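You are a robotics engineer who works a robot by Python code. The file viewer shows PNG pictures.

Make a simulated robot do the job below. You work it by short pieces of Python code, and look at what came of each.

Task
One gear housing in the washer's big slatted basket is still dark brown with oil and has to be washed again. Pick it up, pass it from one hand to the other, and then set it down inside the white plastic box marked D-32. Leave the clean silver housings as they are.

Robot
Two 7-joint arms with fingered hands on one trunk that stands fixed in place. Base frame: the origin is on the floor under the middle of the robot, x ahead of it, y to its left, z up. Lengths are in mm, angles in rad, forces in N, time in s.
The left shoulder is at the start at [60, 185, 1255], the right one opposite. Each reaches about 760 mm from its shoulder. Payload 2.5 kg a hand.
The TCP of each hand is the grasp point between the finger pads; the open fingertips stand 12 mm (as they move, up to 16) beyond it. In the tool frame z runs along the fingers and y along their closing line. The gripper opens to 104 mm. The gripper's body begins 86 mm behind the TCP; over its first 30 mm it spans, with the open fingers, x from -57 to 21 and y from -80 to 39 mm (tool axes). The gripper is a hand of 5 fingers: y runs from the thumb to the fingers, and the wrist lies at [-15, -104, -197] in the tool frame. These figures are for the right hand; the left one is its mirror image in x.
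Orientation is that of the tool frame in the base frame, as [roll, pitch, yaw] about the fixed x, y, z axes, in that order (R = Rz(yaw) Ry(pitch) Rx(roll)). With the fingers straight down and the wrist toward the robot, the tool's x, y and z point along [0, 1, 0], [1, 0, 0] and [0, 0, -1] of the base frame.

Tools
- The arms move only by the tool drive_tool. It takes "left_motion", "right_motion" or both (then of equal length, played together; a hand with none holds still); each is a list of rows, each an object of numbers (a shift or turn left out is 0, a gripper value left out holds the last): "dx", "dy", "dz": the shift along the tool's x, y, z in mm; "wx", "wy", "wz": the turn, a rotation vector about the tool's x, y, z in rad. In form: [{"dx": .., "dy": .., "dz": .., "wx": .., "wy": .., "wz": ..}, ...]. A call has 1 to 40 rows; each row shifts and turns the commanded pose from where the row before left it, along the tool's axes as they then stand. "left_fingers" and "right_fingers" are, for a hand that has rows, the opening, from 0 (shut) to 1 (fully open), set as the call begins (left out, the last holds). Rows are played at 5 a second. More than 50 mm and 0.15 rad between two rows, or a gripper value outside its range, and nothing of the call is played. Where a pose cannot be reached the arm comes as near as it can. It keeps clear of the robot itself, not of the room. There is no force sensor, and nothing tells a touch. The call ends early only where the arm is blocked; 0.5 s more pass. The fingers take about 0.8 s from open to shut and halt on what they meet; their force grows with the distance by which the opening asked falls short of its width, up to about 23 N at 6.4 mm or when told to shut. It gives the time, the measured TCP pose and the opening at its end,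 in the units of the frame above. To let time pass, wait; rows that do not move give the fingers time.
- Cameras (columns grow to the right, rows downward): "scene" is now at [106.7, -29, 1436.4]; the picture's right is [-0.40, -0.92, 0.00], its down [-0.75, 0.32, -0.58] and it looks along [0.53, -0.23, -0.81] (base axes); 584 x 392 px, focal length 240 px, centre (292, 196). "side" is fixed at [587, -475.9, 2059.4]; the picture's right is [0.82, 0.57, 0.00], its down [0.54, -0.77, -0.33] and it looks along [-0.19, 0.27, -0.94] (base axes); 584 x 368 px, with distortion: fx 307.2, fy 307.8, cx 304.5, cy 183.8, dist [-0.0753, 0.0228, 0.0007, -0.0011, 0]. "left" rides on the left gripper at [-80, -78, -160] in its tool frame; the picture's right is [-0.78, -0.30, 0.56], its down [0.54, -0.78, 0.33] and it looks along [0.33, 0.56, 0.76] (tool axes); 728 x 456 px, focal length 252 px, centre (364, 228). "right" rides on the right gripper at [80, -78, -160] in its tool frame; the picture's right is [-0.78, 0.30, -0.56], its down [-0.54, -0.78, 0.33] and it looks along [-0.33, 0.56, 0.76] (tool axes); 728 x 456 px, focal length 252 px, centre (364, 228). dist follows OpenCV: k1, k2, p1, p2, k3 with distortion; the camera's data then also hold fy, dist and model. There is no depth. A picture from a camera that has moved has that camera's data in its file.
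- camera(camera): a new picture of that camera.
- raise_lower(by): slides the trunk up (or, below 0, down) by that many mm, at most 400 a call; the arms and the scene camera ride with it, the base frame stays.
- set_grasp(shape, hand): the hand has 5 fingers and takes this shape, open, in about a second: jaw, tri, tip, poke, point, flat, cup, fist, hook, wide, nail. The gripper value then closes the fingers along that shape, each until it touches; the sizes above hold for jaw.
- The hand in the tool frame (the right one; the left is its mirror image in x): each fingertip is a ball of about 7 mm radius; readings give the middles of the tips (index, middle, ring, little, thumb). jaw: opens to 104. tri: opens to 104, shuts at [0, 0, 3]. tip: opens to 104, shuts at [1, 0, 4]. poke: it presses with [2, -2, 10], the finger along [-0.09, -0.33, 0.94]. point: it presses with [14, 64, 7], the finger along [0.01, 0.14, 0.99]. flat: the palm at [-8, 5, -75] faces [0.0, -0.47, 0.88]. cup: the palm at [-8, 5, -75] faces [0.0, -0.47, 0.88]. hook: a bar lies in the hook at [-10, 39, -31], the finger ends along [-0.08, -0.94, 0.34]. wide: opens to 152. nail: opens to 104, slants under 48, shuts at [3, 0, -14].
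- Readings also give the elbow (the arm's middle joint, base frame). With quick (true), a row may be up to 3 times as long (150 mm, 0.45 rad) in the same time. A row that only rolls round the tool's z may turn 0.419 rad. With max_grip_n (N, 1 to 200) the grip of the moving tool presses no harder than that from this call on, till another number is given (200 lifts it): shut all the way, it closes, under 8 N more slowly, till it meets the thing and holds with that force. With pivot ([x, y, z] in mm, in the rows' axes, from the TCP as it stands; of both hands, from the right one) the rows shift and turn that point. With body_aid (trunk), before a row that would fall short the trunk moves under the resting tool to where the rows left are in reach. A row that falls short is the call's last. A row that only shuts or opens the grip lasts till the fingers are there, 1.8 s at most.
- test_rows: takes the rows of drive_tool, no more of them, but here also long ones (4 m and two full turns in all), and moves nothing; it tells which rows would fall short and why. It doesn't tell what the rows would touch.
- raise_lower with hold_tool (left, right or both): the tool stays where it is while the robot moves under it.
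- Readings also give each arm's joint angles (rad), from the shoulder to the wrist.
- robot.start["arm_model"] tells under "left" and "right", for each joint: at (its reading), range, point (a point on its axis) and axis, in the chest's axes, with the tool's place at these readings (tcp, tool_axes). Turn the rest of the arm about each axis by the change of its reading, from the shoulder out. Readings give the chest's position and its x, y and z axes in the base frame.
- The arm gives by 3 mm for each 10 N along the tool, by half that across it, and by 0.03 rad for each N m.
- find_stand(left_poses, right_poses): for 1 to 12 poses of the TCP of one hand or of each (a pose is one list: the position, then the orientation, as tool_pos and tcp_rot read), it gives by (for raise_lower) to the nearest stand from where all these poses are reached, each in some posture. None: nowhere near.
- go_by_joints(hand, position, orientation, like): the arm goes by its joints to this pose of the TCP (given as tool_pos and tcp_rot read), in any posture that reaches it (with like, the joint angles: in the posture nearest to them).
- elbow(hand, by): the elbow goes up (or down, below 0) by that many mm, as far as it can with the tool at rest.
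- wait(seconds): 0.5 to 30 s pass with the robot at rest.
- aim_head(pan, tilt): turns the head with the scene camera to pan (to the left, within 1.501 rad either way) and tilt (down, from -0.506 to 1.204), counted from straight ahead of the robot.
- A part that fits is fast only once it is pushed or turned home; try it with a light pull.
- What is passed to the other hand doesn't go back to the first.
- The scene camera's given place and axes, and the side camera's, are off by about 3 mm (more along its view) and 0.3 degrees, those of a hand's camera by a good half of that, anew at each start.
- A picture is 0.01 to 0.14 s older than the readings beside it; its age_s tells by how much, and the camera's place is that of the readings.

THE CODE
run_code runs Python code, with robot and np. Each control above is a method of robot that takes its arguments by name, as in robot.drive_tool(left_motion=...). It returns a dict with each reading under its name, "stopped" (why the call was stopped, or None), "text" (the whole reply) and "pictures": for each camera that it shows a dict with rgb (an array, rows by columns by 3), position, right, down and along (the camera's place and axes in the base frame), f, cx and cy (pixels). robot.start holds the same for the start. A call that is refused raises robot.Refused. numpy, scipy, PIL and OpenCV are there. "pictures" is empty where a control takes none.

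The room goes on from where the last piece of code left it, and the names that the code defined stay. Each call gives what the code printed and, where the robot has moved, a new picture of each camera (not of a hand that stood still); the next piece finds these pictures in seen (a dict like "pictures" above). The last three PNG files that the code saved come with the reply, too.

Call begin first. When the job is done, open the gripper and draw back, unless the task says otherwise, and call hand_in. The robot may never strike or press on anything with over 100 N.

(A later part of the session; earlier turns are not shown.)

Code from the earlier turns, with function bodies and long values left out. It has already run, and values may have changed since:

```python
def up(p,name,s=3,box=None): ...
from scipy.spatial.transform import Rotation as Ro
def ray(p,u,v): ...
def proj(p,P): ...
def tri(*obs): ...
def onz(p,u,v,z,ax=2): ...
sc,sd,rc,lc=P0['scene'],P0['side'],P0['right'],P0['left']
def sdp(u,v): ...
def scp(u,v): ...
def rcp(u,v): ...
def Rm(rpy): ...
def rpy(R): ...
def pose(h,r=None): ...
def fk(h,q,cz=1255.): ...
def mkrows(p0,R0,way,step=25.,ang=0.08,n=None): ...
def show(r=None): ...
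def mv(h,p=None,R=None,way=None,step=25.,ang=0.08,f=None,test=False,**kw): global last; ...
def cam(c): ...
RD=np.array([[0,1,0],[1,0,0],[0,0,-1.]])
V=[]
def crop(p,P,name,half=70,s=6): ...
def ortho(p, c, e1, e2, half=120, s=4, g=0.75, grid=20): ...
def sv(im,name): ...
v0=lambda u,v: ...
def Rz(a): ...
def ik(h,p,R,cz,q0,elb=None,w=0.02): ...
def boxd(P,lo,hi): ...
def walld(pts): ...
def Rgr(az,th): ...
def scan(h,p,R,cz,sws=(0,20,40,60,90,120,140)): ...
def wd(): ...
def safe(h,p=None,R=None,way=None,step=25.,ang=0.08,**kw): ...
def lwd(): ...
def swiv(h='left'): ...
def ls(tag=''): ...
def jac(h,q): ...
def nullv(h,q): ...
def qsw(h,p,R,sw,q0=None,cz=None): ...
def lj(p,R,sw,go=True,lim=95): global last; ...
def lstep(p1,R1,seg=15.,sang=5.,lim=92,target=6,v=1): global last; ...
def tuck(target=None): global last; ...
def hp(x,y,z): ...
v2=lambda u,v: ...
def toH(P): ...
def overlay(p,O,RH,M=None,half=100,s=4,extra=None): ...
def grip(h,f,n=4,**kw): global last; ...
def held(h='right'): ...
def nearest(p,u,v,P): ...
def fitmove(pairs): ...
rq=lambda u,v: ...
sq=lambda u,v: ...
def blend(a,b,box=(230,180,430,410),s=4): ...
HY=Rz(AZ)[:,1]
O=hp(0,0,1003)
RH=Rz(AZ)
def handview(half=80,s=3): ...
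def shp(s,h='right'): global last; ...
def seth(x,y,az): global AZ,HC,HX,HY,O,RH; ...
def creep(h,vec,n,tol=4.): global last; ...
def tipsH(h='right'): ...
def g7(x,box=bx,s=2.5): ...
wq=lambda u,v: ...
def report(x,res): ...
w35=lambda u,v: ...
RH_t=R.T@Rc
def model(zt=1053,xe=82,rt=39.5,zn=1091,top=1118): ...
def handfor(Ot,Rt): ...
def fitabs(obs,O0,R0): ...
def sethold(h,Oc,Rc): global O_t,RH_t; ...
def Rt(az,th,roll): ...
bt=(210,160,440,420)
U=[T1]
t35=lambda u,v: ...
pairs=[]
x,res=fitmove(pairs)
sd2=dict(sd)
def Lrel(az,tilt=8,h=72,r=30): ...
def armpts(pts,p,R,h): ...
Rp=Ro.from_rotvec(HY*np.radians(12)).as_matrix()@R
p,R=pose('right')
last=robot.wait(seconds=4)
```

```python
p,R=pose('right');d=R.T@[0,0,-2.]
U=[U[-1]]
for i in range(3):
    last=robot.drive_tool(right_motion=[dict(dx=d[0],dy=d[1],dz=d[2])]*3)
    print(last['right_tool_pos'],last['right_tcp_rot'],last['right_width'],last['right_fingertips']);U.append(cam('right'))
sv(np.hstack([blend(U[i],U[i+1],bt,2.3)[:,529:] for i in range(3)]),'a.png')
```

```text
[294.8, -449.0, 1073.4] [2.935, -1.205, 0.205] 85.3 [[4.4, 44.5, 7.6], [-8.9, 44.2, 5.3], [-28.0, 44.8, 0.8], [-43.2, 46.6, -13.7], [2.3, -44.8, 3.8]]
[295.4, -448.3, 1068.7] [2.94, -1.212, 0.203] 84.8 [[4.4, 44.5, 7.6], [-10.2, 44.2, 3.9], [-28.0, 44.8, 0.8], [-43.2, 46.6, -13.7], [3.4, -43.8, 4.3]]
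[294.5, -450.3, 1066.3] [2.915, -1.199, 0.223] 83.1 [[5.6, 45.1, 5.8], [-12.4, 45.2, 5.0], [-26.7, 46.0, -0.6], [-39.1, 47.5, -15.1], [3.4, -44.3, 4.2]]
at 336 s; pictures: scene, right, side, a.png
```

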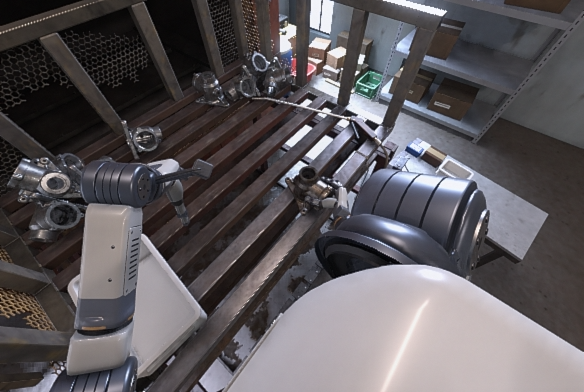

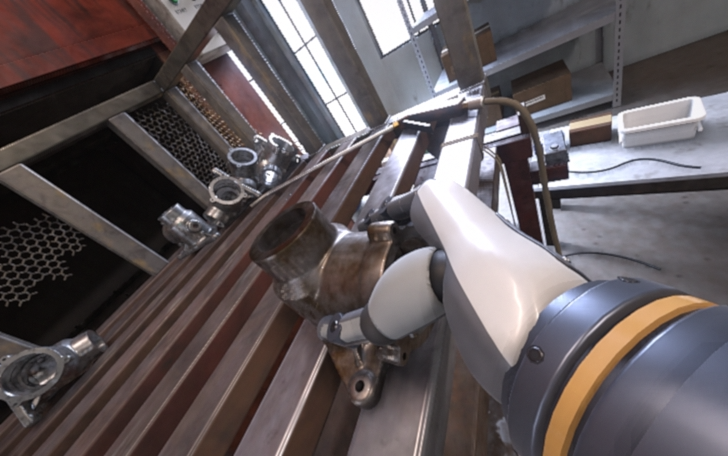

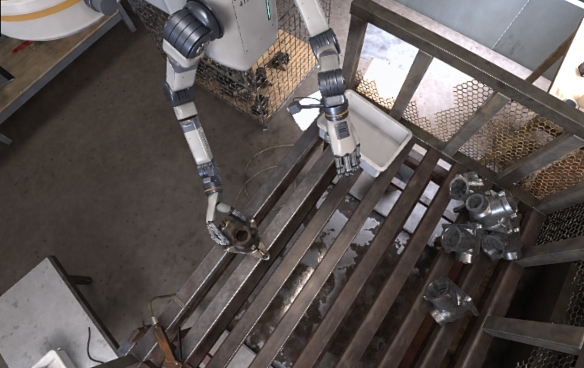

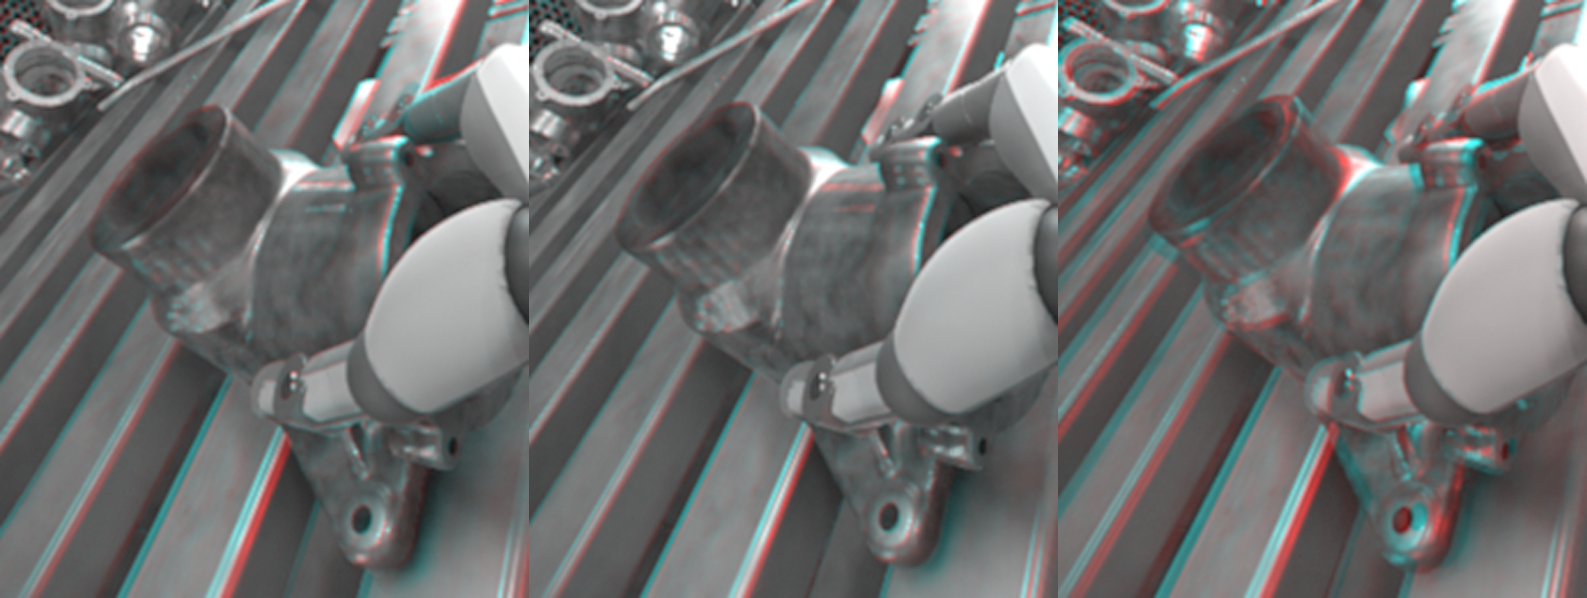

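```python
grip('right',1.0,4)
p,R=pose('right')
safe('right',p-R[:,2]*35+[0,0,10],R,step=10)
V.append(cam('right'));sdC=cam('side')
sv(ortho(sdC,[340,-450,1013],[0,-1,0],[1,0,0],140,3),'a.png')
sv(g7(V[-1],(180,160,440,420),3.5),'b.png')
```

```text
t 342.6 stopped None chest [-0.6, 1.1, 1533.0]
  left [450.8, -128.7, 1260.4] [3.139, -0.002, 0.964] w 103.7 elb [234.9, 131.8, 1334.7] q [0.686, -0.15, -0.803, 1.571, 0.229, -1.51, 0.323]
  right [296.1, -449.6, 1058.1] [2.94, -1.176, 0.194] w 92.2 elb [-42.8, -228.3, 1286.2] q [-0.473, 0.126, 0.443, 1.243, 0.592, 0.429, 1.108]
  tips [[6.3, 56.8, 2.9], [-11.5, 59.1, 3.7], [-27.2, 60.1, 1.7], [-42.4, 57.1, -18.5], [0.9, -53.2, 1.6]]
every row is in reach
right fingertips at the last pose, as now bent (base frame): [[268.0, -506.0, 1088.0], [263.0, -509.0, 1072.0], [254.0, -511.0, 1058.0], [229.0, -509.0, 1051.0], [265.0, -395.0, 1075.0]]
t 343.8 stopped None chest [-0.6, 1.0, 1533.0]
  left [450.8, -128.8, 1260.3] [3.139, -0.002, 0.964] w 103.7 elb [234.9, 131.8, 1334.7] q [0.686, -0.15, -0.803, 1.571, 0.229, -1.51, 0.323]
  right [262.1, -449.2, 1079.3] [2.94, -1.176, 0.194] w 101.5 elb [-83.2, -219.6, 1302.7] q [-0.616, 0.099, 0.473, 1.401, 0.611, 0.4, 1.126]
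at 344 s; pictures: scene, right, side, a.png, b.png
```

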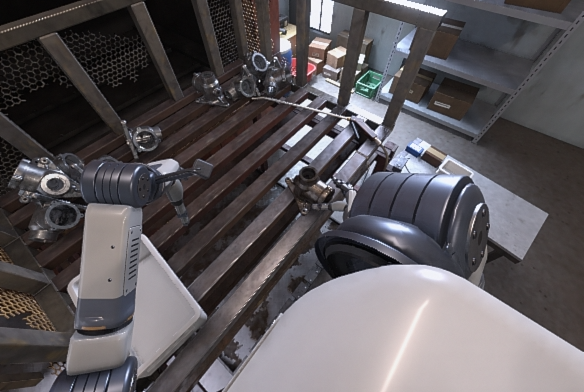

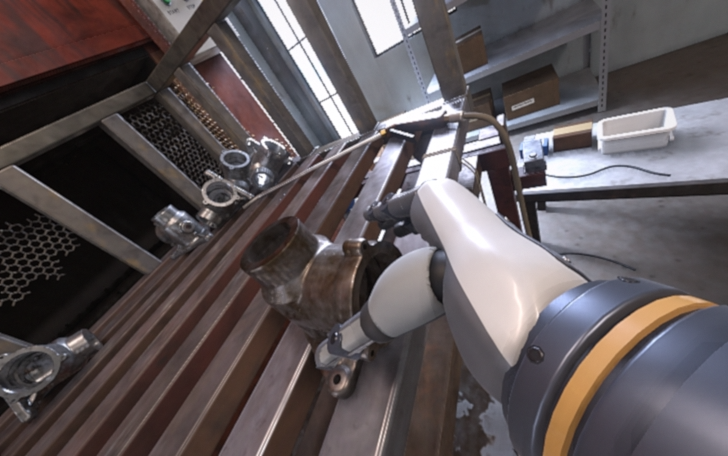

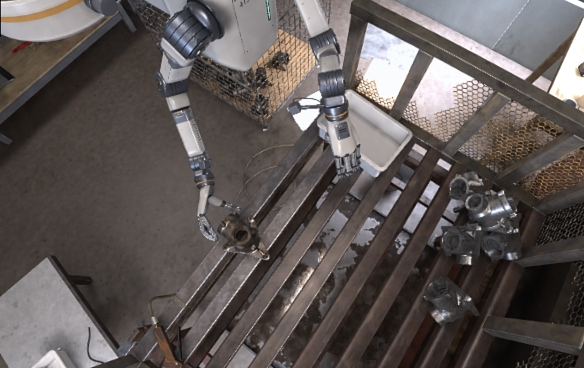

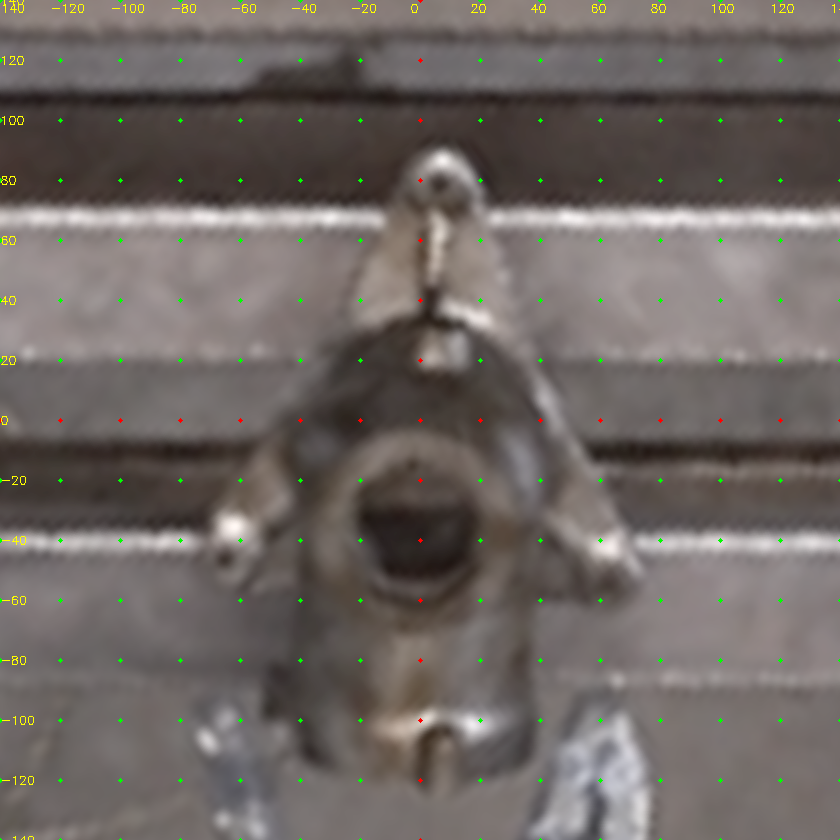

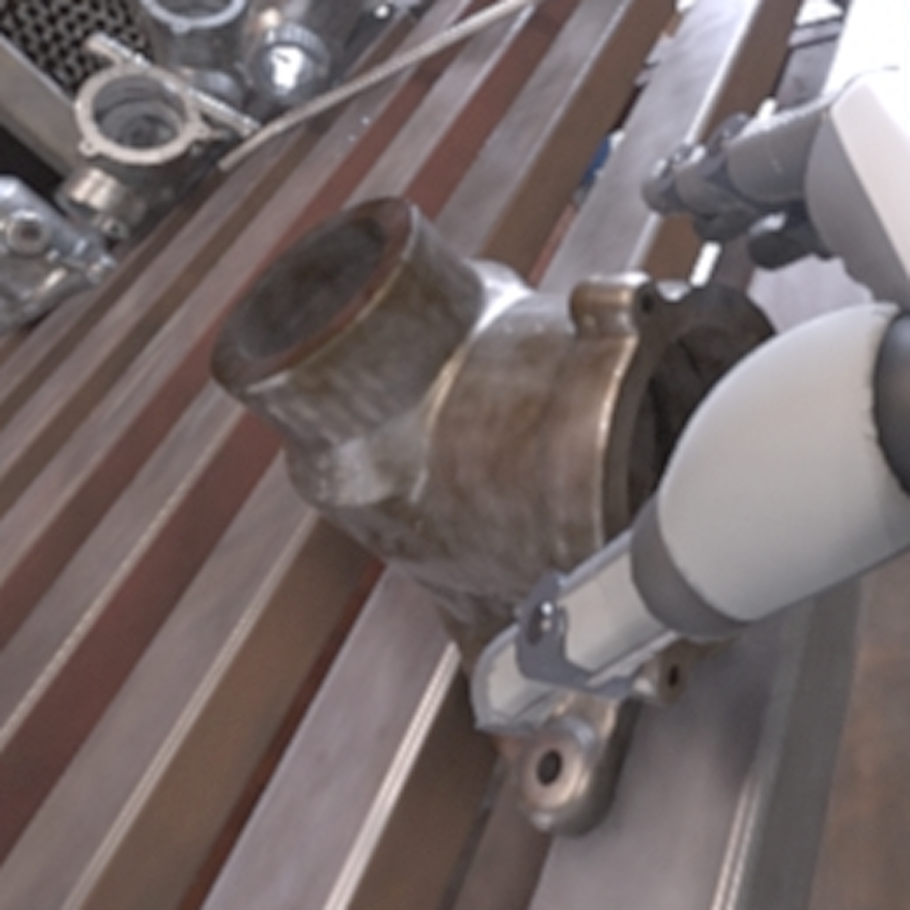

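```python
def Rt(az,th,roll): return Ro.from_rotvec(Rz(az)[:,0]*np.radians(roll)).as_matrix()@Rgr(az,th)
for (x_,y_,az) in [(433,-150,270),(433,-150,255),(433,-180,270),(433,-150,285)]:
    Rh=Rz(az);Oh=np.array([x_,y_,1003.])
    for lift,th in((0,34),(60,25)):
        pr=Oh+Rh@[39,-1,41+lift];Rr=Rt(az,th,4)
        qr,er,Pr,mr=qsw('right',pr,Rr,50,q0=[0,0.5,0,1.5,1.2,-0.3,0.3])
        print(az,y_,'R',lift,qr.round(2),'e%.0f m%.2f'%(er,mr),'elb',Pr[3].round())
    pl,Rl=Lrel(90,10);pl=Oh+[0,0,45]+Rh@pl;Rl=Rh@Rl
    ql,el,Pl,ml=qsw('left',pl,Rl,15,q0=[0.5,-0.1,-0.7,1.2,-0.3,-1.7,1.3])
    a_,b_=armpts(Pl,pl,Rl,'left'),armpts(Pr,pr,Rr,'right')
    print('    L',ql.round(2),'e%.0f m%.2f wall%.0f'%(el,ml,walld(Pl)),'arms %.0f'%np.linalg.norm(a_[:,None]-b_[None],axis=2).min())
print(Lrel(90,10)[1].round(2))
for az,rel in [(-33,80),(-33,90),(-33,100),(-40,110)]:
  for zf in (1120,1005):
    for sw in (8,16):
        pl,Rl=Lrel(rel,10,76);pl=np.array([452,100,zf])+Rz(az)@pl;Rl=Rz(az)@Rl
        ql,el,Pl,ml=qsw('left',pl,Rl,sw,q0=[0.4,0,-0.5,1.7,-0.4,-1.7,1.3])
        print(az,rel,zf,sw,ql.round(2),'e%.0f m%.2f wall%.0f'%(el,ml,walld(Pl)))
```

```text
270 -150 R 0 [ 0.2   0.47 -0.23  0.75  2.11 -0.92 -0.92] e0 m0.71 elb [ 127. -302. 1298.]
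270 -150 R 60 [ 0.12  0.52 -0.15  0.95  2.12 -0.99 -0.72] e0 m0.74 elb [ 107. -317. 1301.]
    L [ 0.5  -0.26 -0.88  1.13 -0.21 -1.13  1.05] e0 m0.14 wall149 arms 120
255 -150 R 0 [-0.08  0.44 -0.15  1.11  2.17 -0.57 -0.84] e0 m0.69 elb [  60. -298. 1287.]
255 -150 R 60 [-0.16  0.47 -0.06  1.28  2.15 -0.66 -0.66] e0 m0.71 elb [  42. -307. 1292.]
    L [ 0.51 -0.23 -0.83  1.13 -0.03 -1.02  0.71] e0 m0.17 wall142 arms 120
270 -180 R 0 [ 0.27  0.48 -0.19  0.58  2.11 -1.03 -0.99] e0 m0.55 elb [ 144. -307. 1306.]
270 -180 R 60 [ 0.17  0.54 -0.11  0.82  2.12 -1.1  -0.76] e0 m0.74 elb [ 119. -322. 1307.]
    L [ 0.55 -0.36 -0.91  0.97 -0.24 -1.09  1.11] e0 m0.04 wall161 arms 120
285 -150 R 0 [ 0.6   0.4  -0.4   0.15  2.07 -1.23 -1.16] e11 m0.12 elb [ 218. -282. 1336.]
285 -150 R 60 [ 0.66  0.45 -0.59  0.15  2.3  -1.4  -1.03] e1 m0.12 elb [ 225. -292. 1347.]
    L [ 0.51 -0.31 -0.93  1.08 -0.34 -1.26  1.35] e0 m0.09 wall158 arms 120
[[-0.98  0.    0.17]
 [ 0.    1.    0.  ]
 [-0.17  0.   -0.98]]
-33 80 1120 8 [ 0.27  0.02 -0.43  1.83 -0.46 -1.68  1.17] e0 m0.33 wall100
-33 80 1120 16 [ 0.32  0.11 -0.52  1.83 -0.37 -1.72  1.27] e0 m0.28 wall79
-33 80 1005 8 [ 0.18  0.03 -0.45  1.5  -0.51 -1.31  1.39] e0 m0.44 wall105
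-33 80 1005 16 [ 0.23  0.12 -0.56  1.5  -0.43 -1.35  1.48] e0 m0.52 wall89
-33 90 1120 8 [ 0.31 -0.   -0.45  1.79 -0.5  -1.78  1.32] e0 m0.22 wall102
-33 90 1120 16 [ 0.36  0.09 -0.54  1.79 -0.39 -1.83  1.42] e0 m0.18 wall80
-33 90 1005 8 [ 0.22  0.01 -0.47  1.45 -0.52 -1.43  1.54] e0 m0.41 wall108
-33 90 1005 16 [ 0.27  0.09 -0.58  1.45 -0.43 -1.47  1.63] e0 m0.49 wall90
-33 100 1120 8 [ 0.35 -0.03 -0.45  1.73 -0.52 -1.89  1.46] e0 m0.12 wall103
-33 100 1120 16 [ 0.4   0.07 -0.55  1.73 -0.4  -1.93  1.56] e0 m0.07 wall80
-33 100 1005 8 [ 0.26 -0.01 -0.48  1.4  -0.51 -1.53  1.69] e0 m0.39 wall108
-33 100 1005 16 [ 0.31  0.07 -0.59  1.4  -0.41 -1.57  1.77] e0 m0.43 wall91
-40 110 1120 8 [ 0.37 -0.03 -0.44  1.72 -0.5  -1.92  1.5 ] e0 m0.08 wall101
-40 110 1120 16 [ 0.42  0.06 -0.54  1.72 -0.37 -1.97  1.6 ] e0 m0.04 wall78
-40 110 1005 8 [ 0.28 -0.01 -0.47  1.39 -0.49 -1.57  1.72] e0 m0.39 wall107
-40 110 1005 16 [ 0.32  0.06 -0.58  1.39 -0.38 -1.6   1.8 ] e0 m0.40 wall89
at 344 s; pictures: none, as the robot has not moved
```

```python
show()
for c in ['scene','side','right']:
    up(cam(c),c+'_now.png',2)
```

```text
t 343.8 stopped None chest [-0.6, 1.0, 1533.0]
  left [450.8, -128.8, 1260.3] [3.139, -0.002, 0.964] w 103.7 elb [234.9, 131.8, 1334.7] q [0.686, -0.15, -0.803, 1.571, 0.229, -1.51, 0.323]
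  right [262.1, -449.2, 1079.3] [2.94, -1.176, 0.194] w 101.5 elb [-83.2, -219.6, 1302.7] q [-0.616, 0.099, 0.473, 1.401, 0.611, 0.4, 1.126]
at 344 s; pictures: scene_now.png, side_now.png, right_now.png
```

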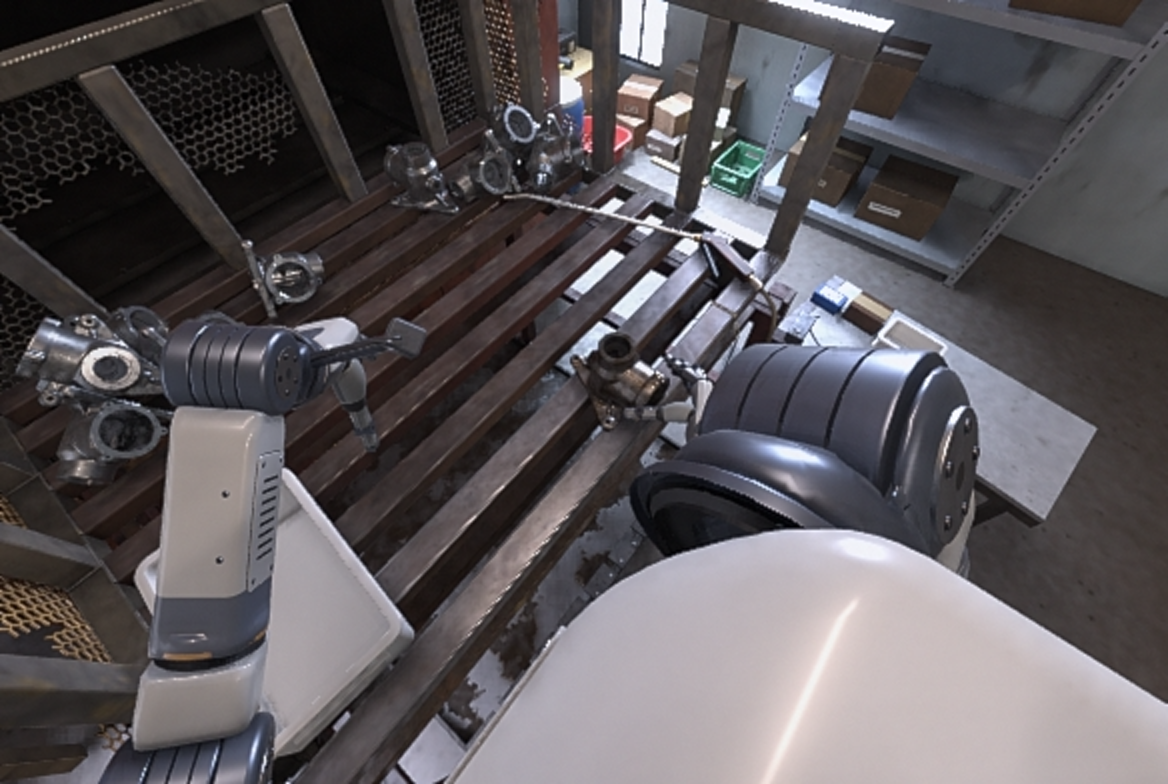

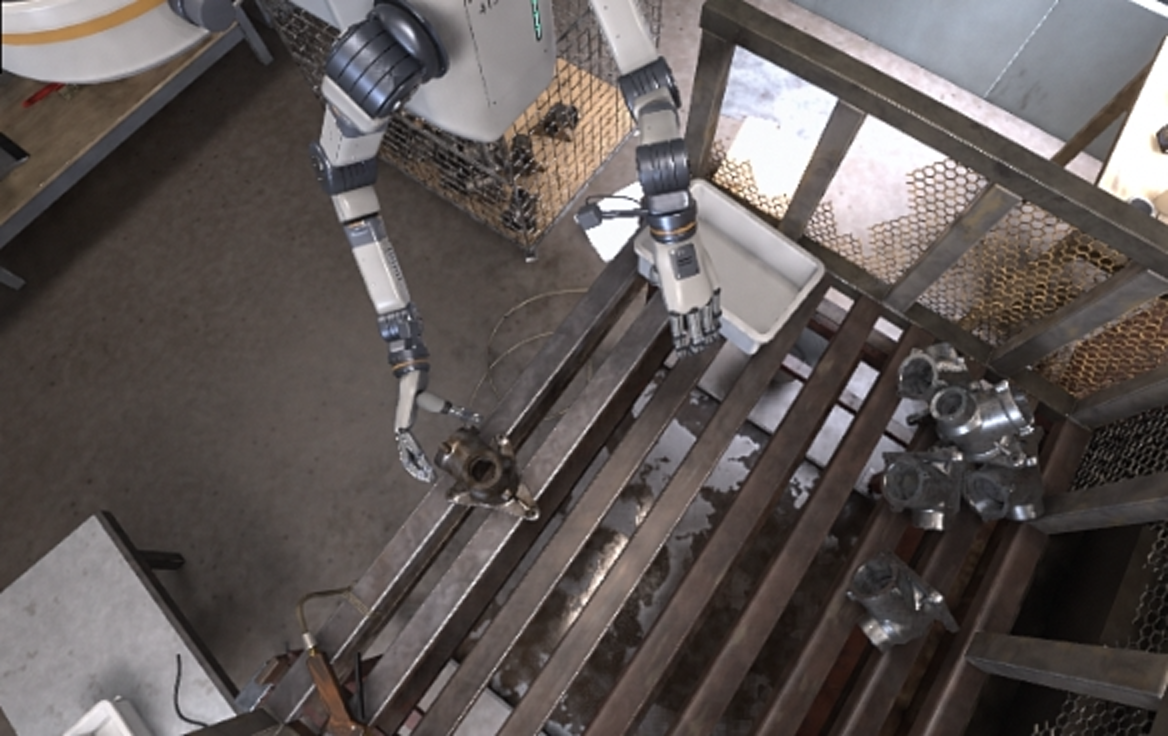

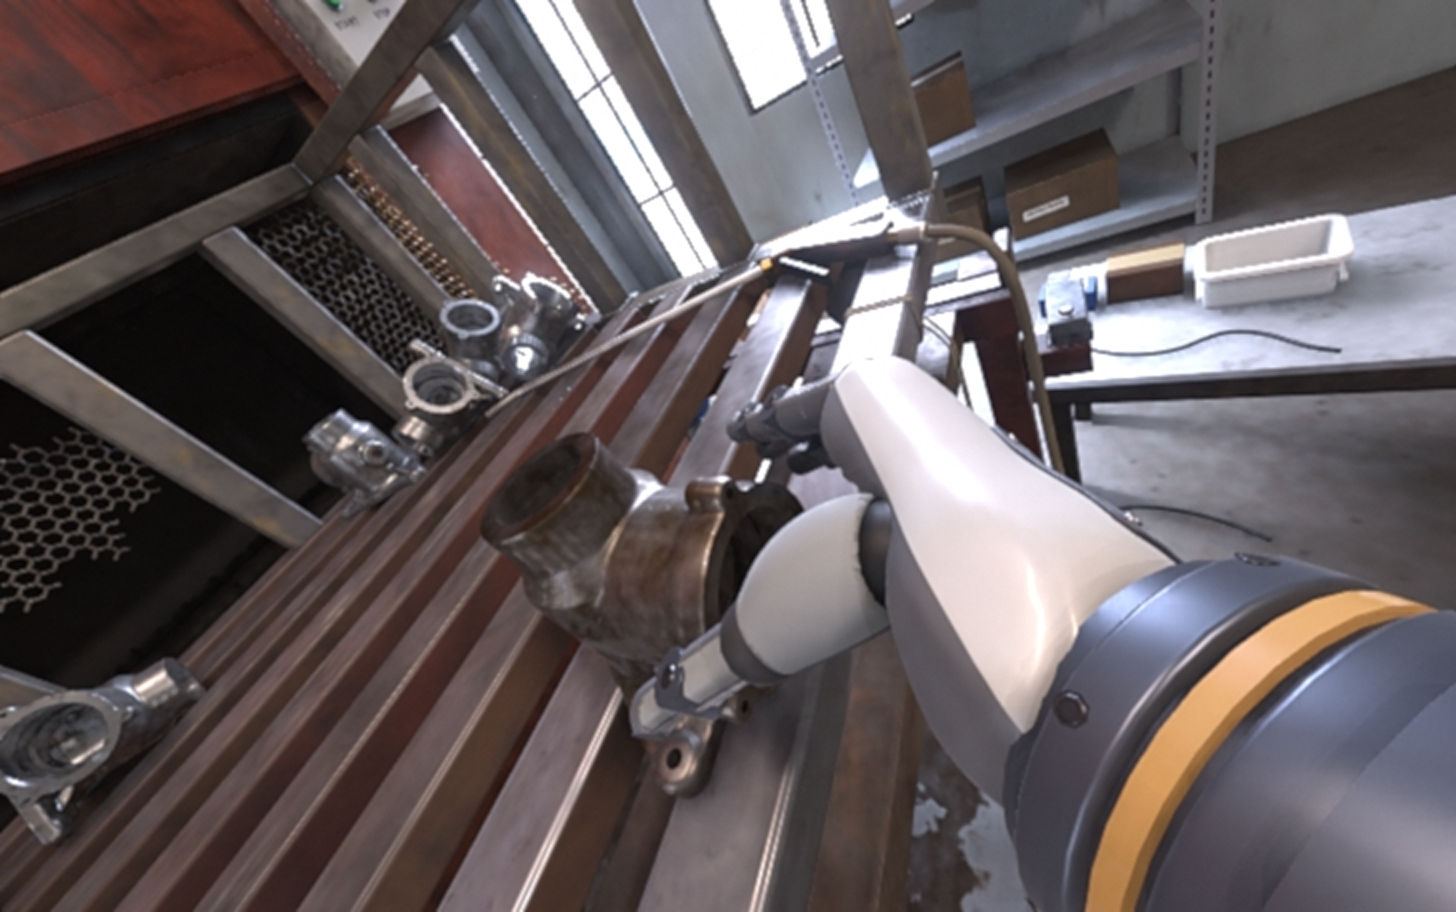

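```python
seth(330,-450,177)
p,R=pose('right')
p1=p-45*R[:,2]+[0,0,15]
mv('right',way=[(p1,R),(p1+[10,0,70],R)],step=20)
lstep((450,-10,1240),Rz(15)@RD,seg=15,sang=5,lim=82)
```

```text
t 345.6 stopped None chest [-0.3, 1.0, 1533.0]
  left [451.0, -128.9, 1260.2] [3.139, -0.002, 0.964] w 103.7 elb [234.9, 131.8, 1334.7] q [0.686, -0.15, -0.803, 1.571, 0.229, -1.51, 0.323]
  right [231.0, -449.1, 1181.3] [2.941, -1.174, 0.193] w 101.4 elb [-138.5, -187.7, 1344.2] q [-0.873, -0.033, 0.646, 1.915, 0.675, 0.122, 1.098]
1 [450.9, -117.7, 1258.4] yaw -30 elb [241.9, 141.9, 1337.4] sw 22>26 wall 112>101 1531.5
2 [450.7, -102.7, 1258.4] yaw -25 elb [232.1, 142.0, 1325.0] sw 19>22 wall 117>105 1530.8
3 [450.2, -93.6, 1253.6] yaw -20 elb [220.2, 136.2, 1319.3] sw 15>18 wall 123>114 1534.3
4 [451.3, -81.5, 1252.3] yaw -15 elb [225.9, 148.7, 1320.2] sw 18>22 wall 114>102 1532.1
5 [450.4, -69.7, 1249.0] yaw -10 elb [210.9, 140.2, 1314.7] sw 15>18 wall 119>111 1532.1
6 [450.6, -57.0, 1249.5] yaw -5 elb [214.4, 148.0, 1316.0] sw 18>20 wall 111>101 1531.9
7 [448.7, -44.5, 1246.3] yaw -0 elb [209.7, 147.8, 1307.5] sw 14>17 wall 118>106 1533.2
8 [451.5, -34.7, 1243.0] yaw 5 elb [211.1, 154.0, 1310.4] sw 17>21 wall 106>96 1532.9
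9 [449.9, -21.6, 1241.8] yaw 10 elb [204.6, 149.3, 1308.2] sw 14>17 wall 117>105 1533.1
10 [451.1, -8.8, 1239.1] yaw 15 elb [198.2, 143.5, 1304.2] sw 11>14 wall 125>114 1533.3
end 360.0 [451.0, -9.0, 1238.9] [3.14, -0.003, 1.835] elb [198.2, 143.5, 1304.2] sw 14 wall 114 [0.478, -0.108, -0.717, 1.77, -0.311, -1.82, 0.862] 1533.3 None
at 360 s; pictures: scene, right, left, side
```

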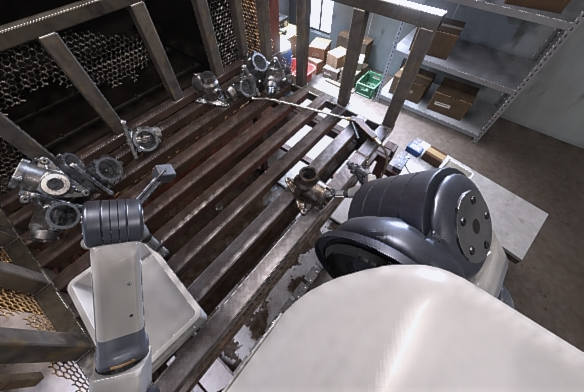

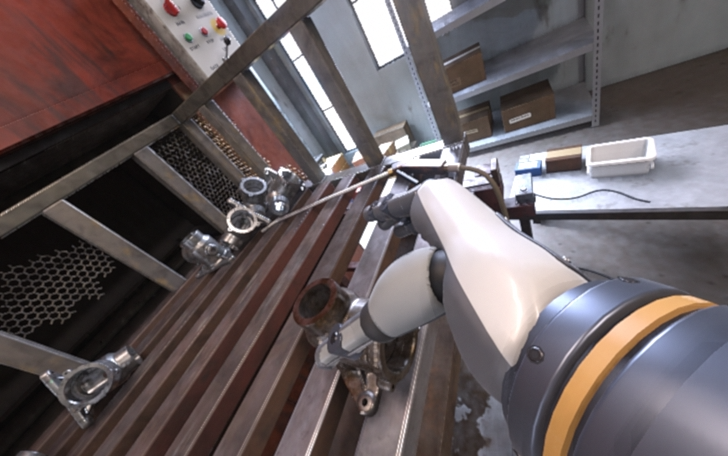

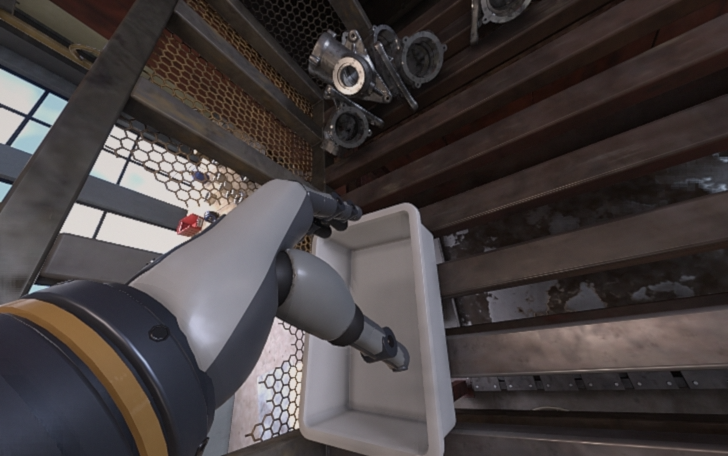

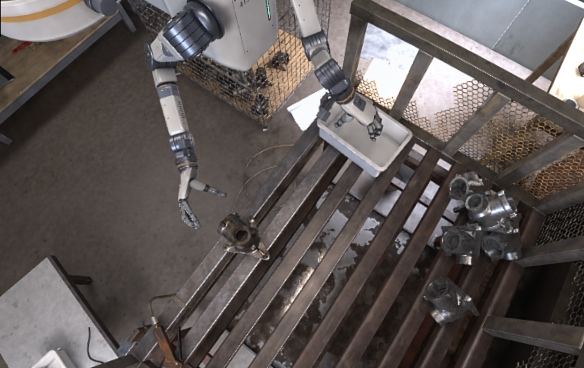

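```python
yaw=177+125-360
R=Rz(yaw)@RD
pw=hp(30*np.cos(np.radians(125)),30*np.sin(np.radians(125)),1175)
print(pw)
p0,R0=pose('right')
way=[(np.array([290,-460,1200.]),Ro.from_rotvec(Ro.from_matrix(R@R0.T).as_rotvec()*0.5).as_matrix()@R0),(pw,R)]
mv('right',way=way,test=True)
# later carry
def wp(x,y,az,rel,z):
    a=np.radians(az+rel);return np.array([x+30*np.cos(a),y+30*np.sin(a),z]),Rz(az+rel)@RD
rows=mkrows(p0,R0,way+[wp(330,-450,177,125,1075),wp(330,-450,177,125,1125),wp(400,-300,220,125,1125),wp(433,-150,262,125,1125),wp(433,-150,262,125,1075)],step=60,ang=0.2)
print(len(rows));print(robot.test_rows(right_motion=rows)['text'])
```

```text
[ 345.89757793 -475.44144288 1175.        ]
every row is in reach
right fingertips at the last pose, as now bent (base frame): [[382.0, -520.0, 1172.0], [368.0, -530.0, 1171.0], [355.0, -540.0, 1174.0], [340.0, -546.0, 1194.0], [314.0, -424.0, 1173.0]]
20
every row is in reach
right fingertips at the last pose, as now bent (base frame): [[506.0, -104.0, 1072.0], [516.0, -118.0, 1071.0], [524.0, -132.0, 1074.0], [529.0, -147.0, 1094.0], [405.0, -163.0, 1073.0]]
at 360 s; pictures: scene, side
```

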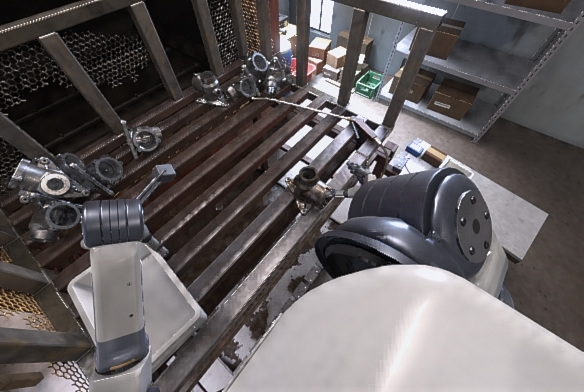

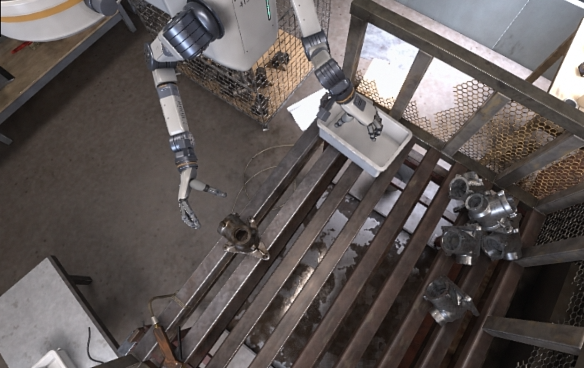

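```python
mv('right',way=way,step=20,ang=0.07,f=0.28)
pr=cam('right');pr_a=pr
a=ortho(pr,(330,-450,1118),(0,-1,0),(1,0,0),half=100,s=4)
b=ortho(pr,(330,-450,1013),(0,-1,0),(1,0,0),half=100,s=4)
sv(np.hstack([a,b]),'o.png')
sv(overlay(pr,O,RH,half=100,s=4),'ov.png')
```

```text
t 364.6 stopped None chest [-0.9, 0.3, 1532.9]
  left [450.7, -9.1, 1239.2] [3.14, -0.003, 1.835] w 103.7 elb [196.4, 141.7, 1303.2] q [0.478, -0.11, -0.717, 1.77, -0.311, -1.822, 0.86]
  right [345.2, -475.3, 1174.8] [3.141, 0.0, 0.561] w 29.8 elb [20.2, -364.5, 1334.0] q [-0.284, 0.7, 0.375, 1.895, 0.243, -1.386, 0.942]
Traceback (most recent call last):
  File "code77", line 6, in <module>
    sv(overlay(pr,O,RH,half=100,s=4),'ov.png')
       ~~~~~~~^^^^^^^^^^^^^^^^^^^^^^
  File "code31", line 14, in overlay
    M=M or model();u,v=proj(p,O+RH@[20,0,60])[0];h,w=p['rgb'].shape[:2]
           ~~~~~^^
  File "code56", line 13, in model
    C=[np.c_[30*np.cos(a),30*np.sin(a),0*a+top],np.c_[21.3*np.cos(a),21.3*np.sin(a),0*a+top],
                                       ~~~^~~~
OverflowError: Python integer 1118 out of bounds for uint8
at 365 s; pictures: scene, right, side, o.png
```

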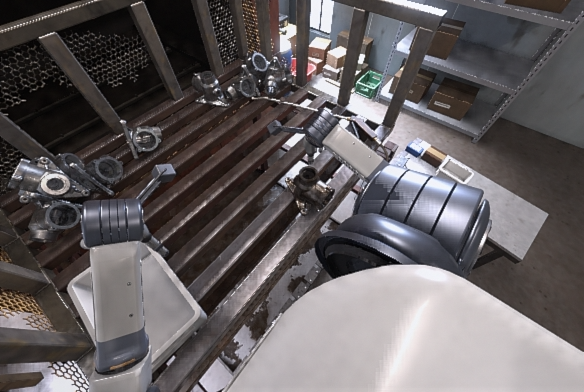

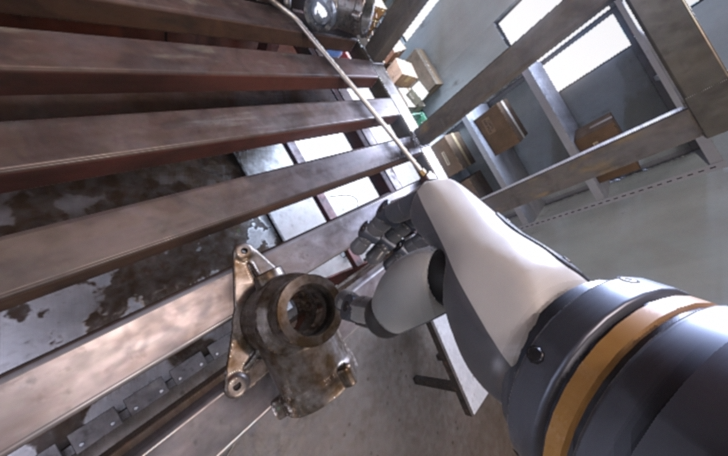

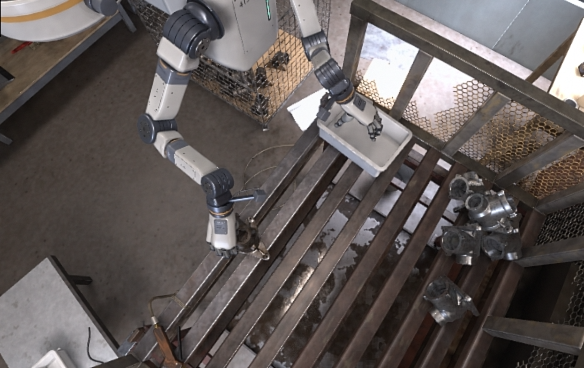

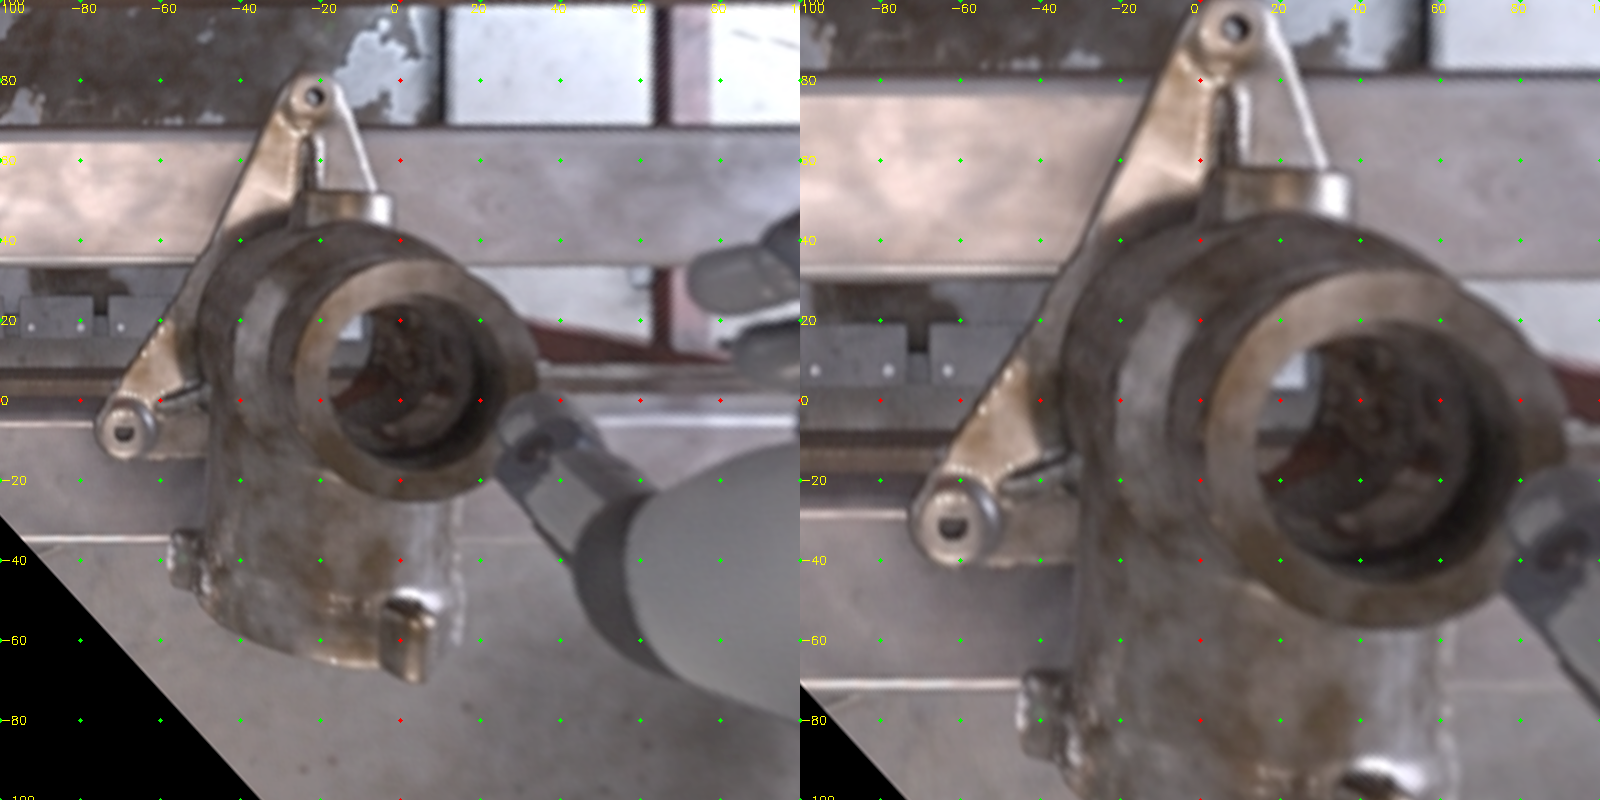

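```python
seth(334.5,-453.5,176.3)
pw,R=wp(334.5,-453.5,176.3,127,1140)
mv('right',pw,R,step=15,f=0.28)
tipsH()
pr=cam('right')
sv(ortho(pr,(334.5,-453.5,1118),(0,-1,0),(1,0,0),half=80,s=5),'o.png')
```

```text
t 365.7 stopped None chest [-0.6, 0.2, 1532.9]
  left [451.0, -9.1, 1239.0] [-3.142, -0.003, 1.835] w 103.7 elb [194.0, 141.7, 1299.9] q [0.478, -0.11, -0.717, 1.77, -0.311, -1.822, 0.86]
  right [351.6, -477.9, 1140.2] [-3.141, 0.003, 0.585] w 29.8 elb [26.1, -356.6, 1327.2] q [-0.262, 0.668, 0.314, 1.782, 0.202, -1.265, 0.932]
    [6.1, 21.1, 3.4] [ -36.2   36.4 1136.8] r 51.3
    [-10.9, 22.6, 3.7] [ -23.6   47.8 1136.5] r 53.3
    [-27.4, 21.8, 0.4] [ -10.    57.2 1139.9] r 58.1
    [-43.1, 23.4, -12.0] [   1.5   67.9 1152.3] r 67.9
    [0.4, -23.5, 3.1] [  -4.7    4.3 1137.1] r 6.4
at 366 s; pictures: scene, right, side, o.png
```

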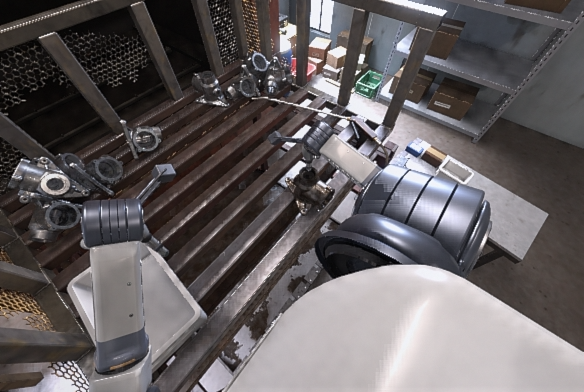

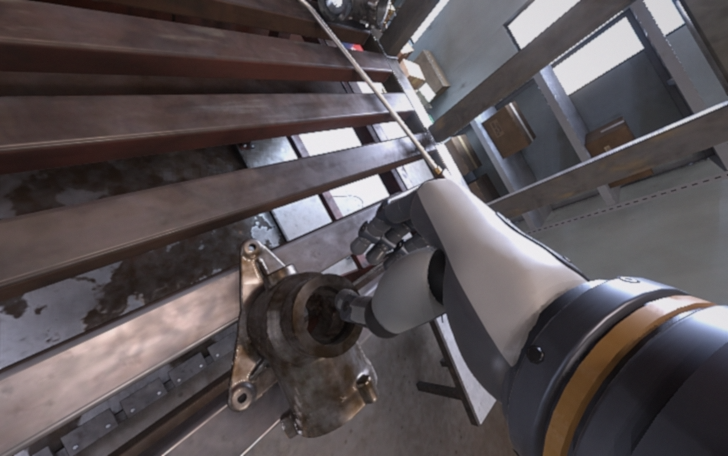

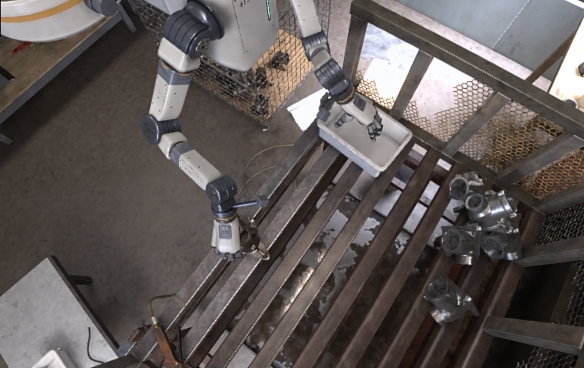

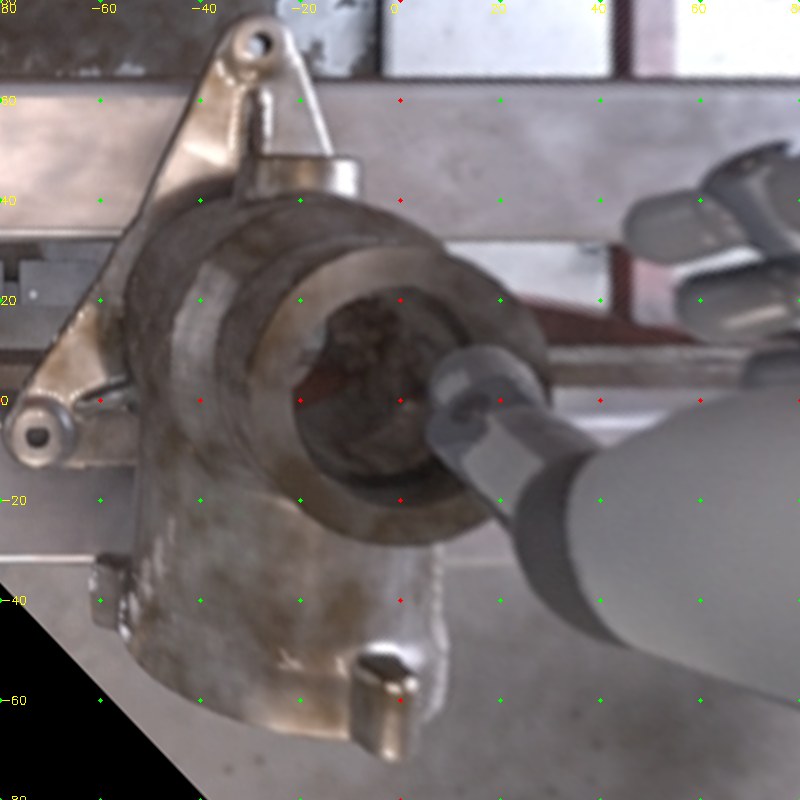

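```python
def model(zt=1053,xe=82,rt=39.5,zn=1091,top=1118):
    a=np.linspace(0,2*np.pi,48,endpoint=False)
    C=[np.c_[30*np.cos(a),30*np.sin(a),0*a+top],np.c_[21.3*np.cos(a),21.3*np.sin(a),0*a+top],
       np.c_[0*a+xe,rt*np.cos(a),zt+rt*np.sin(a)]]
    for x,y in [(38.5,-62),(38.5,62),(-90,0)]: C.append(np.c_[x+10*np.cos(a[::2]),y+10*np.sin(a[::2]),0*a[::2]+1014])
    return [c-[0,0,1003] for c in C]
ok=creep('right',(0,0,-66),6,tol=3.5)
tipsH()
```

```text
1 [ 351.1 -477.  1129.6] [-3.141, 0.004, 0.582] lag 0.4 [0.4, -23.5, 3.1] None
2 [ 352.9 -478.6 1118.4] [-3.141, 0.004, 0.582] lag 0.2 [0.4, -23.5, 3.1] None
3 [ 351.3 -478.1 1106.5] [-3.141, 0.004, 0.582] lag -0.7 [0.4, -23.5, 3.1] None
4 [ 351.3 -478.  1095.4] [-3.141, 0.004, 0.582] lag -0.8 [0.4, -23.5, 3.1] None
5 [ 352.3 -478.  1085. ] [-3.141, 0.004, 0.582] lag -0.2 [0.4, -23.5, 3.1] None
6 [ 351.4 -477.2 1074. ] [-3.141, 0.003, 0.586] lag -0.2 [0.4, -23.5, 3.1] None
    [6.1, 21.1, 3.4] [ -36.    35.7 1070.6] r 50.7
    [-10.9, 22.6, 3.7] [ -23.4   47.2 1070.3] r 52.7
    [-27.4, 21.8, 0.4] [  -9.8   56.5 1073.7] r 57.3
    [-43.1, 23.4, -12.0] [   1.7   67.3 1086.1] r 67.3
    [0.4, -23.5, 3.1] [  -4.5    3.6 1070.9] r 5.8
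at 370 s; pictures: scene, right, side
```

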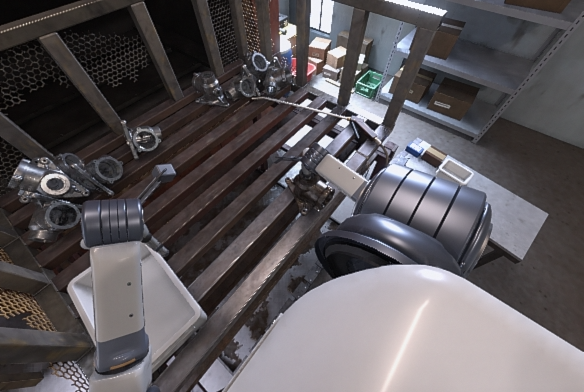

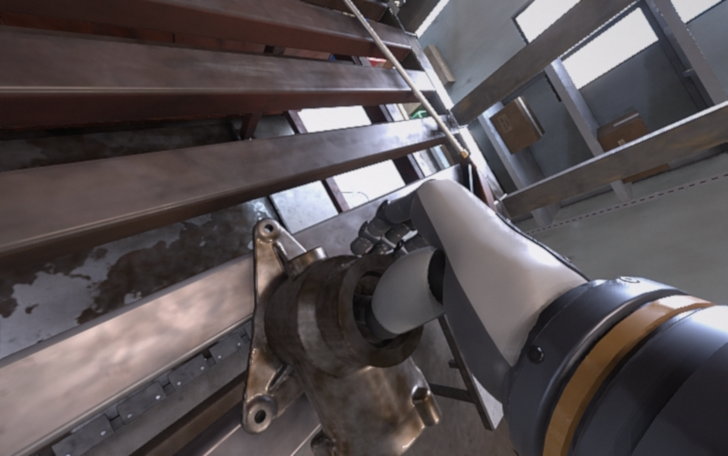

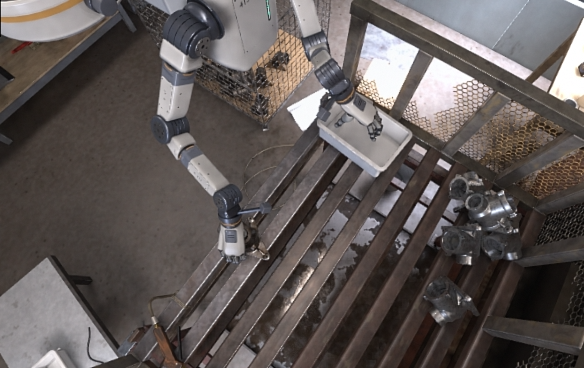

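```python
grip('right',0,n=5)
c0=cam('right')
ok=creep('right',(0,0,36),4,tol=12)
c1=cam('right')
sv(blend(c0,c1,box=(220,200,460,456),s=3),'b.png')
show()
```

```text
t 372.7 stopped None chest [-0.8, -0.2, 1532.8]
  left [450.6, -10.1, 1239.1] [3.14, -0.003, 1.835] w 103.7 elb [194.0, 141.7, 1299.9] q [0.478, -0.11, -0.717, 1.77, -0.311, -1.822, 0.86]
  right [349.7, -477.4, 1074.6] [3.134, 0.001, 0.586] w 5.2 elb [29.6, -339.0, 1310.2] q [-0.22, 0.583, 0.229, 1.567, 0.091, -1.049, 0.955]
  tips [[2.4, 10.6, 4.7], [-10.6, 9.9, 4.7], [-28.2, 4.1, 0.4], [-43.3, 7.1, -11.7], [-0.9, -6.6, 1.7]]
1 [ 351.5 -479.3 1077.4] [3.132, 0.005, 0.582] lag 6.2 [3.3, -8.0, 1.1] None
2 [ 351.2 -477.5 1091.6] [3.134, 0.005, 0.582] lag 1.0 [0.4, -6.7, 1.8] None
3 [ 351.5 -477.3 1101. ] [3.141, 0.006, 0.583] lag 0.6 [-0.8, -7.8, 2.3] None
4 [ 352.6 -477.1 1109.4] [3.141, 0.006, 0.583] lag 1.2 [0.8, -7.9, 2.2] None
t 376.9 stopped None chest [0.8, -0.9, 1532.8]
  left [451.7, -10.8, 1238.3] [-3.142, -0.005, 1.835] w 103.7 elb [199.4, 140.4, 1299.8] q [0.476, -0.108, -0.717, 1.77, -0.311, -1.82, 0.862]
  right [352.6, -477.1, 1109.4] [3.141, 0.006, 0.583] w 5.7 elb [25.3, -349.4, 1318.7] q [-0.248, 0.635, 0.265, 1.693, 0.152, -1.175, 0.951]
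at 377 s; pictures: scene, right, side, b.png
```

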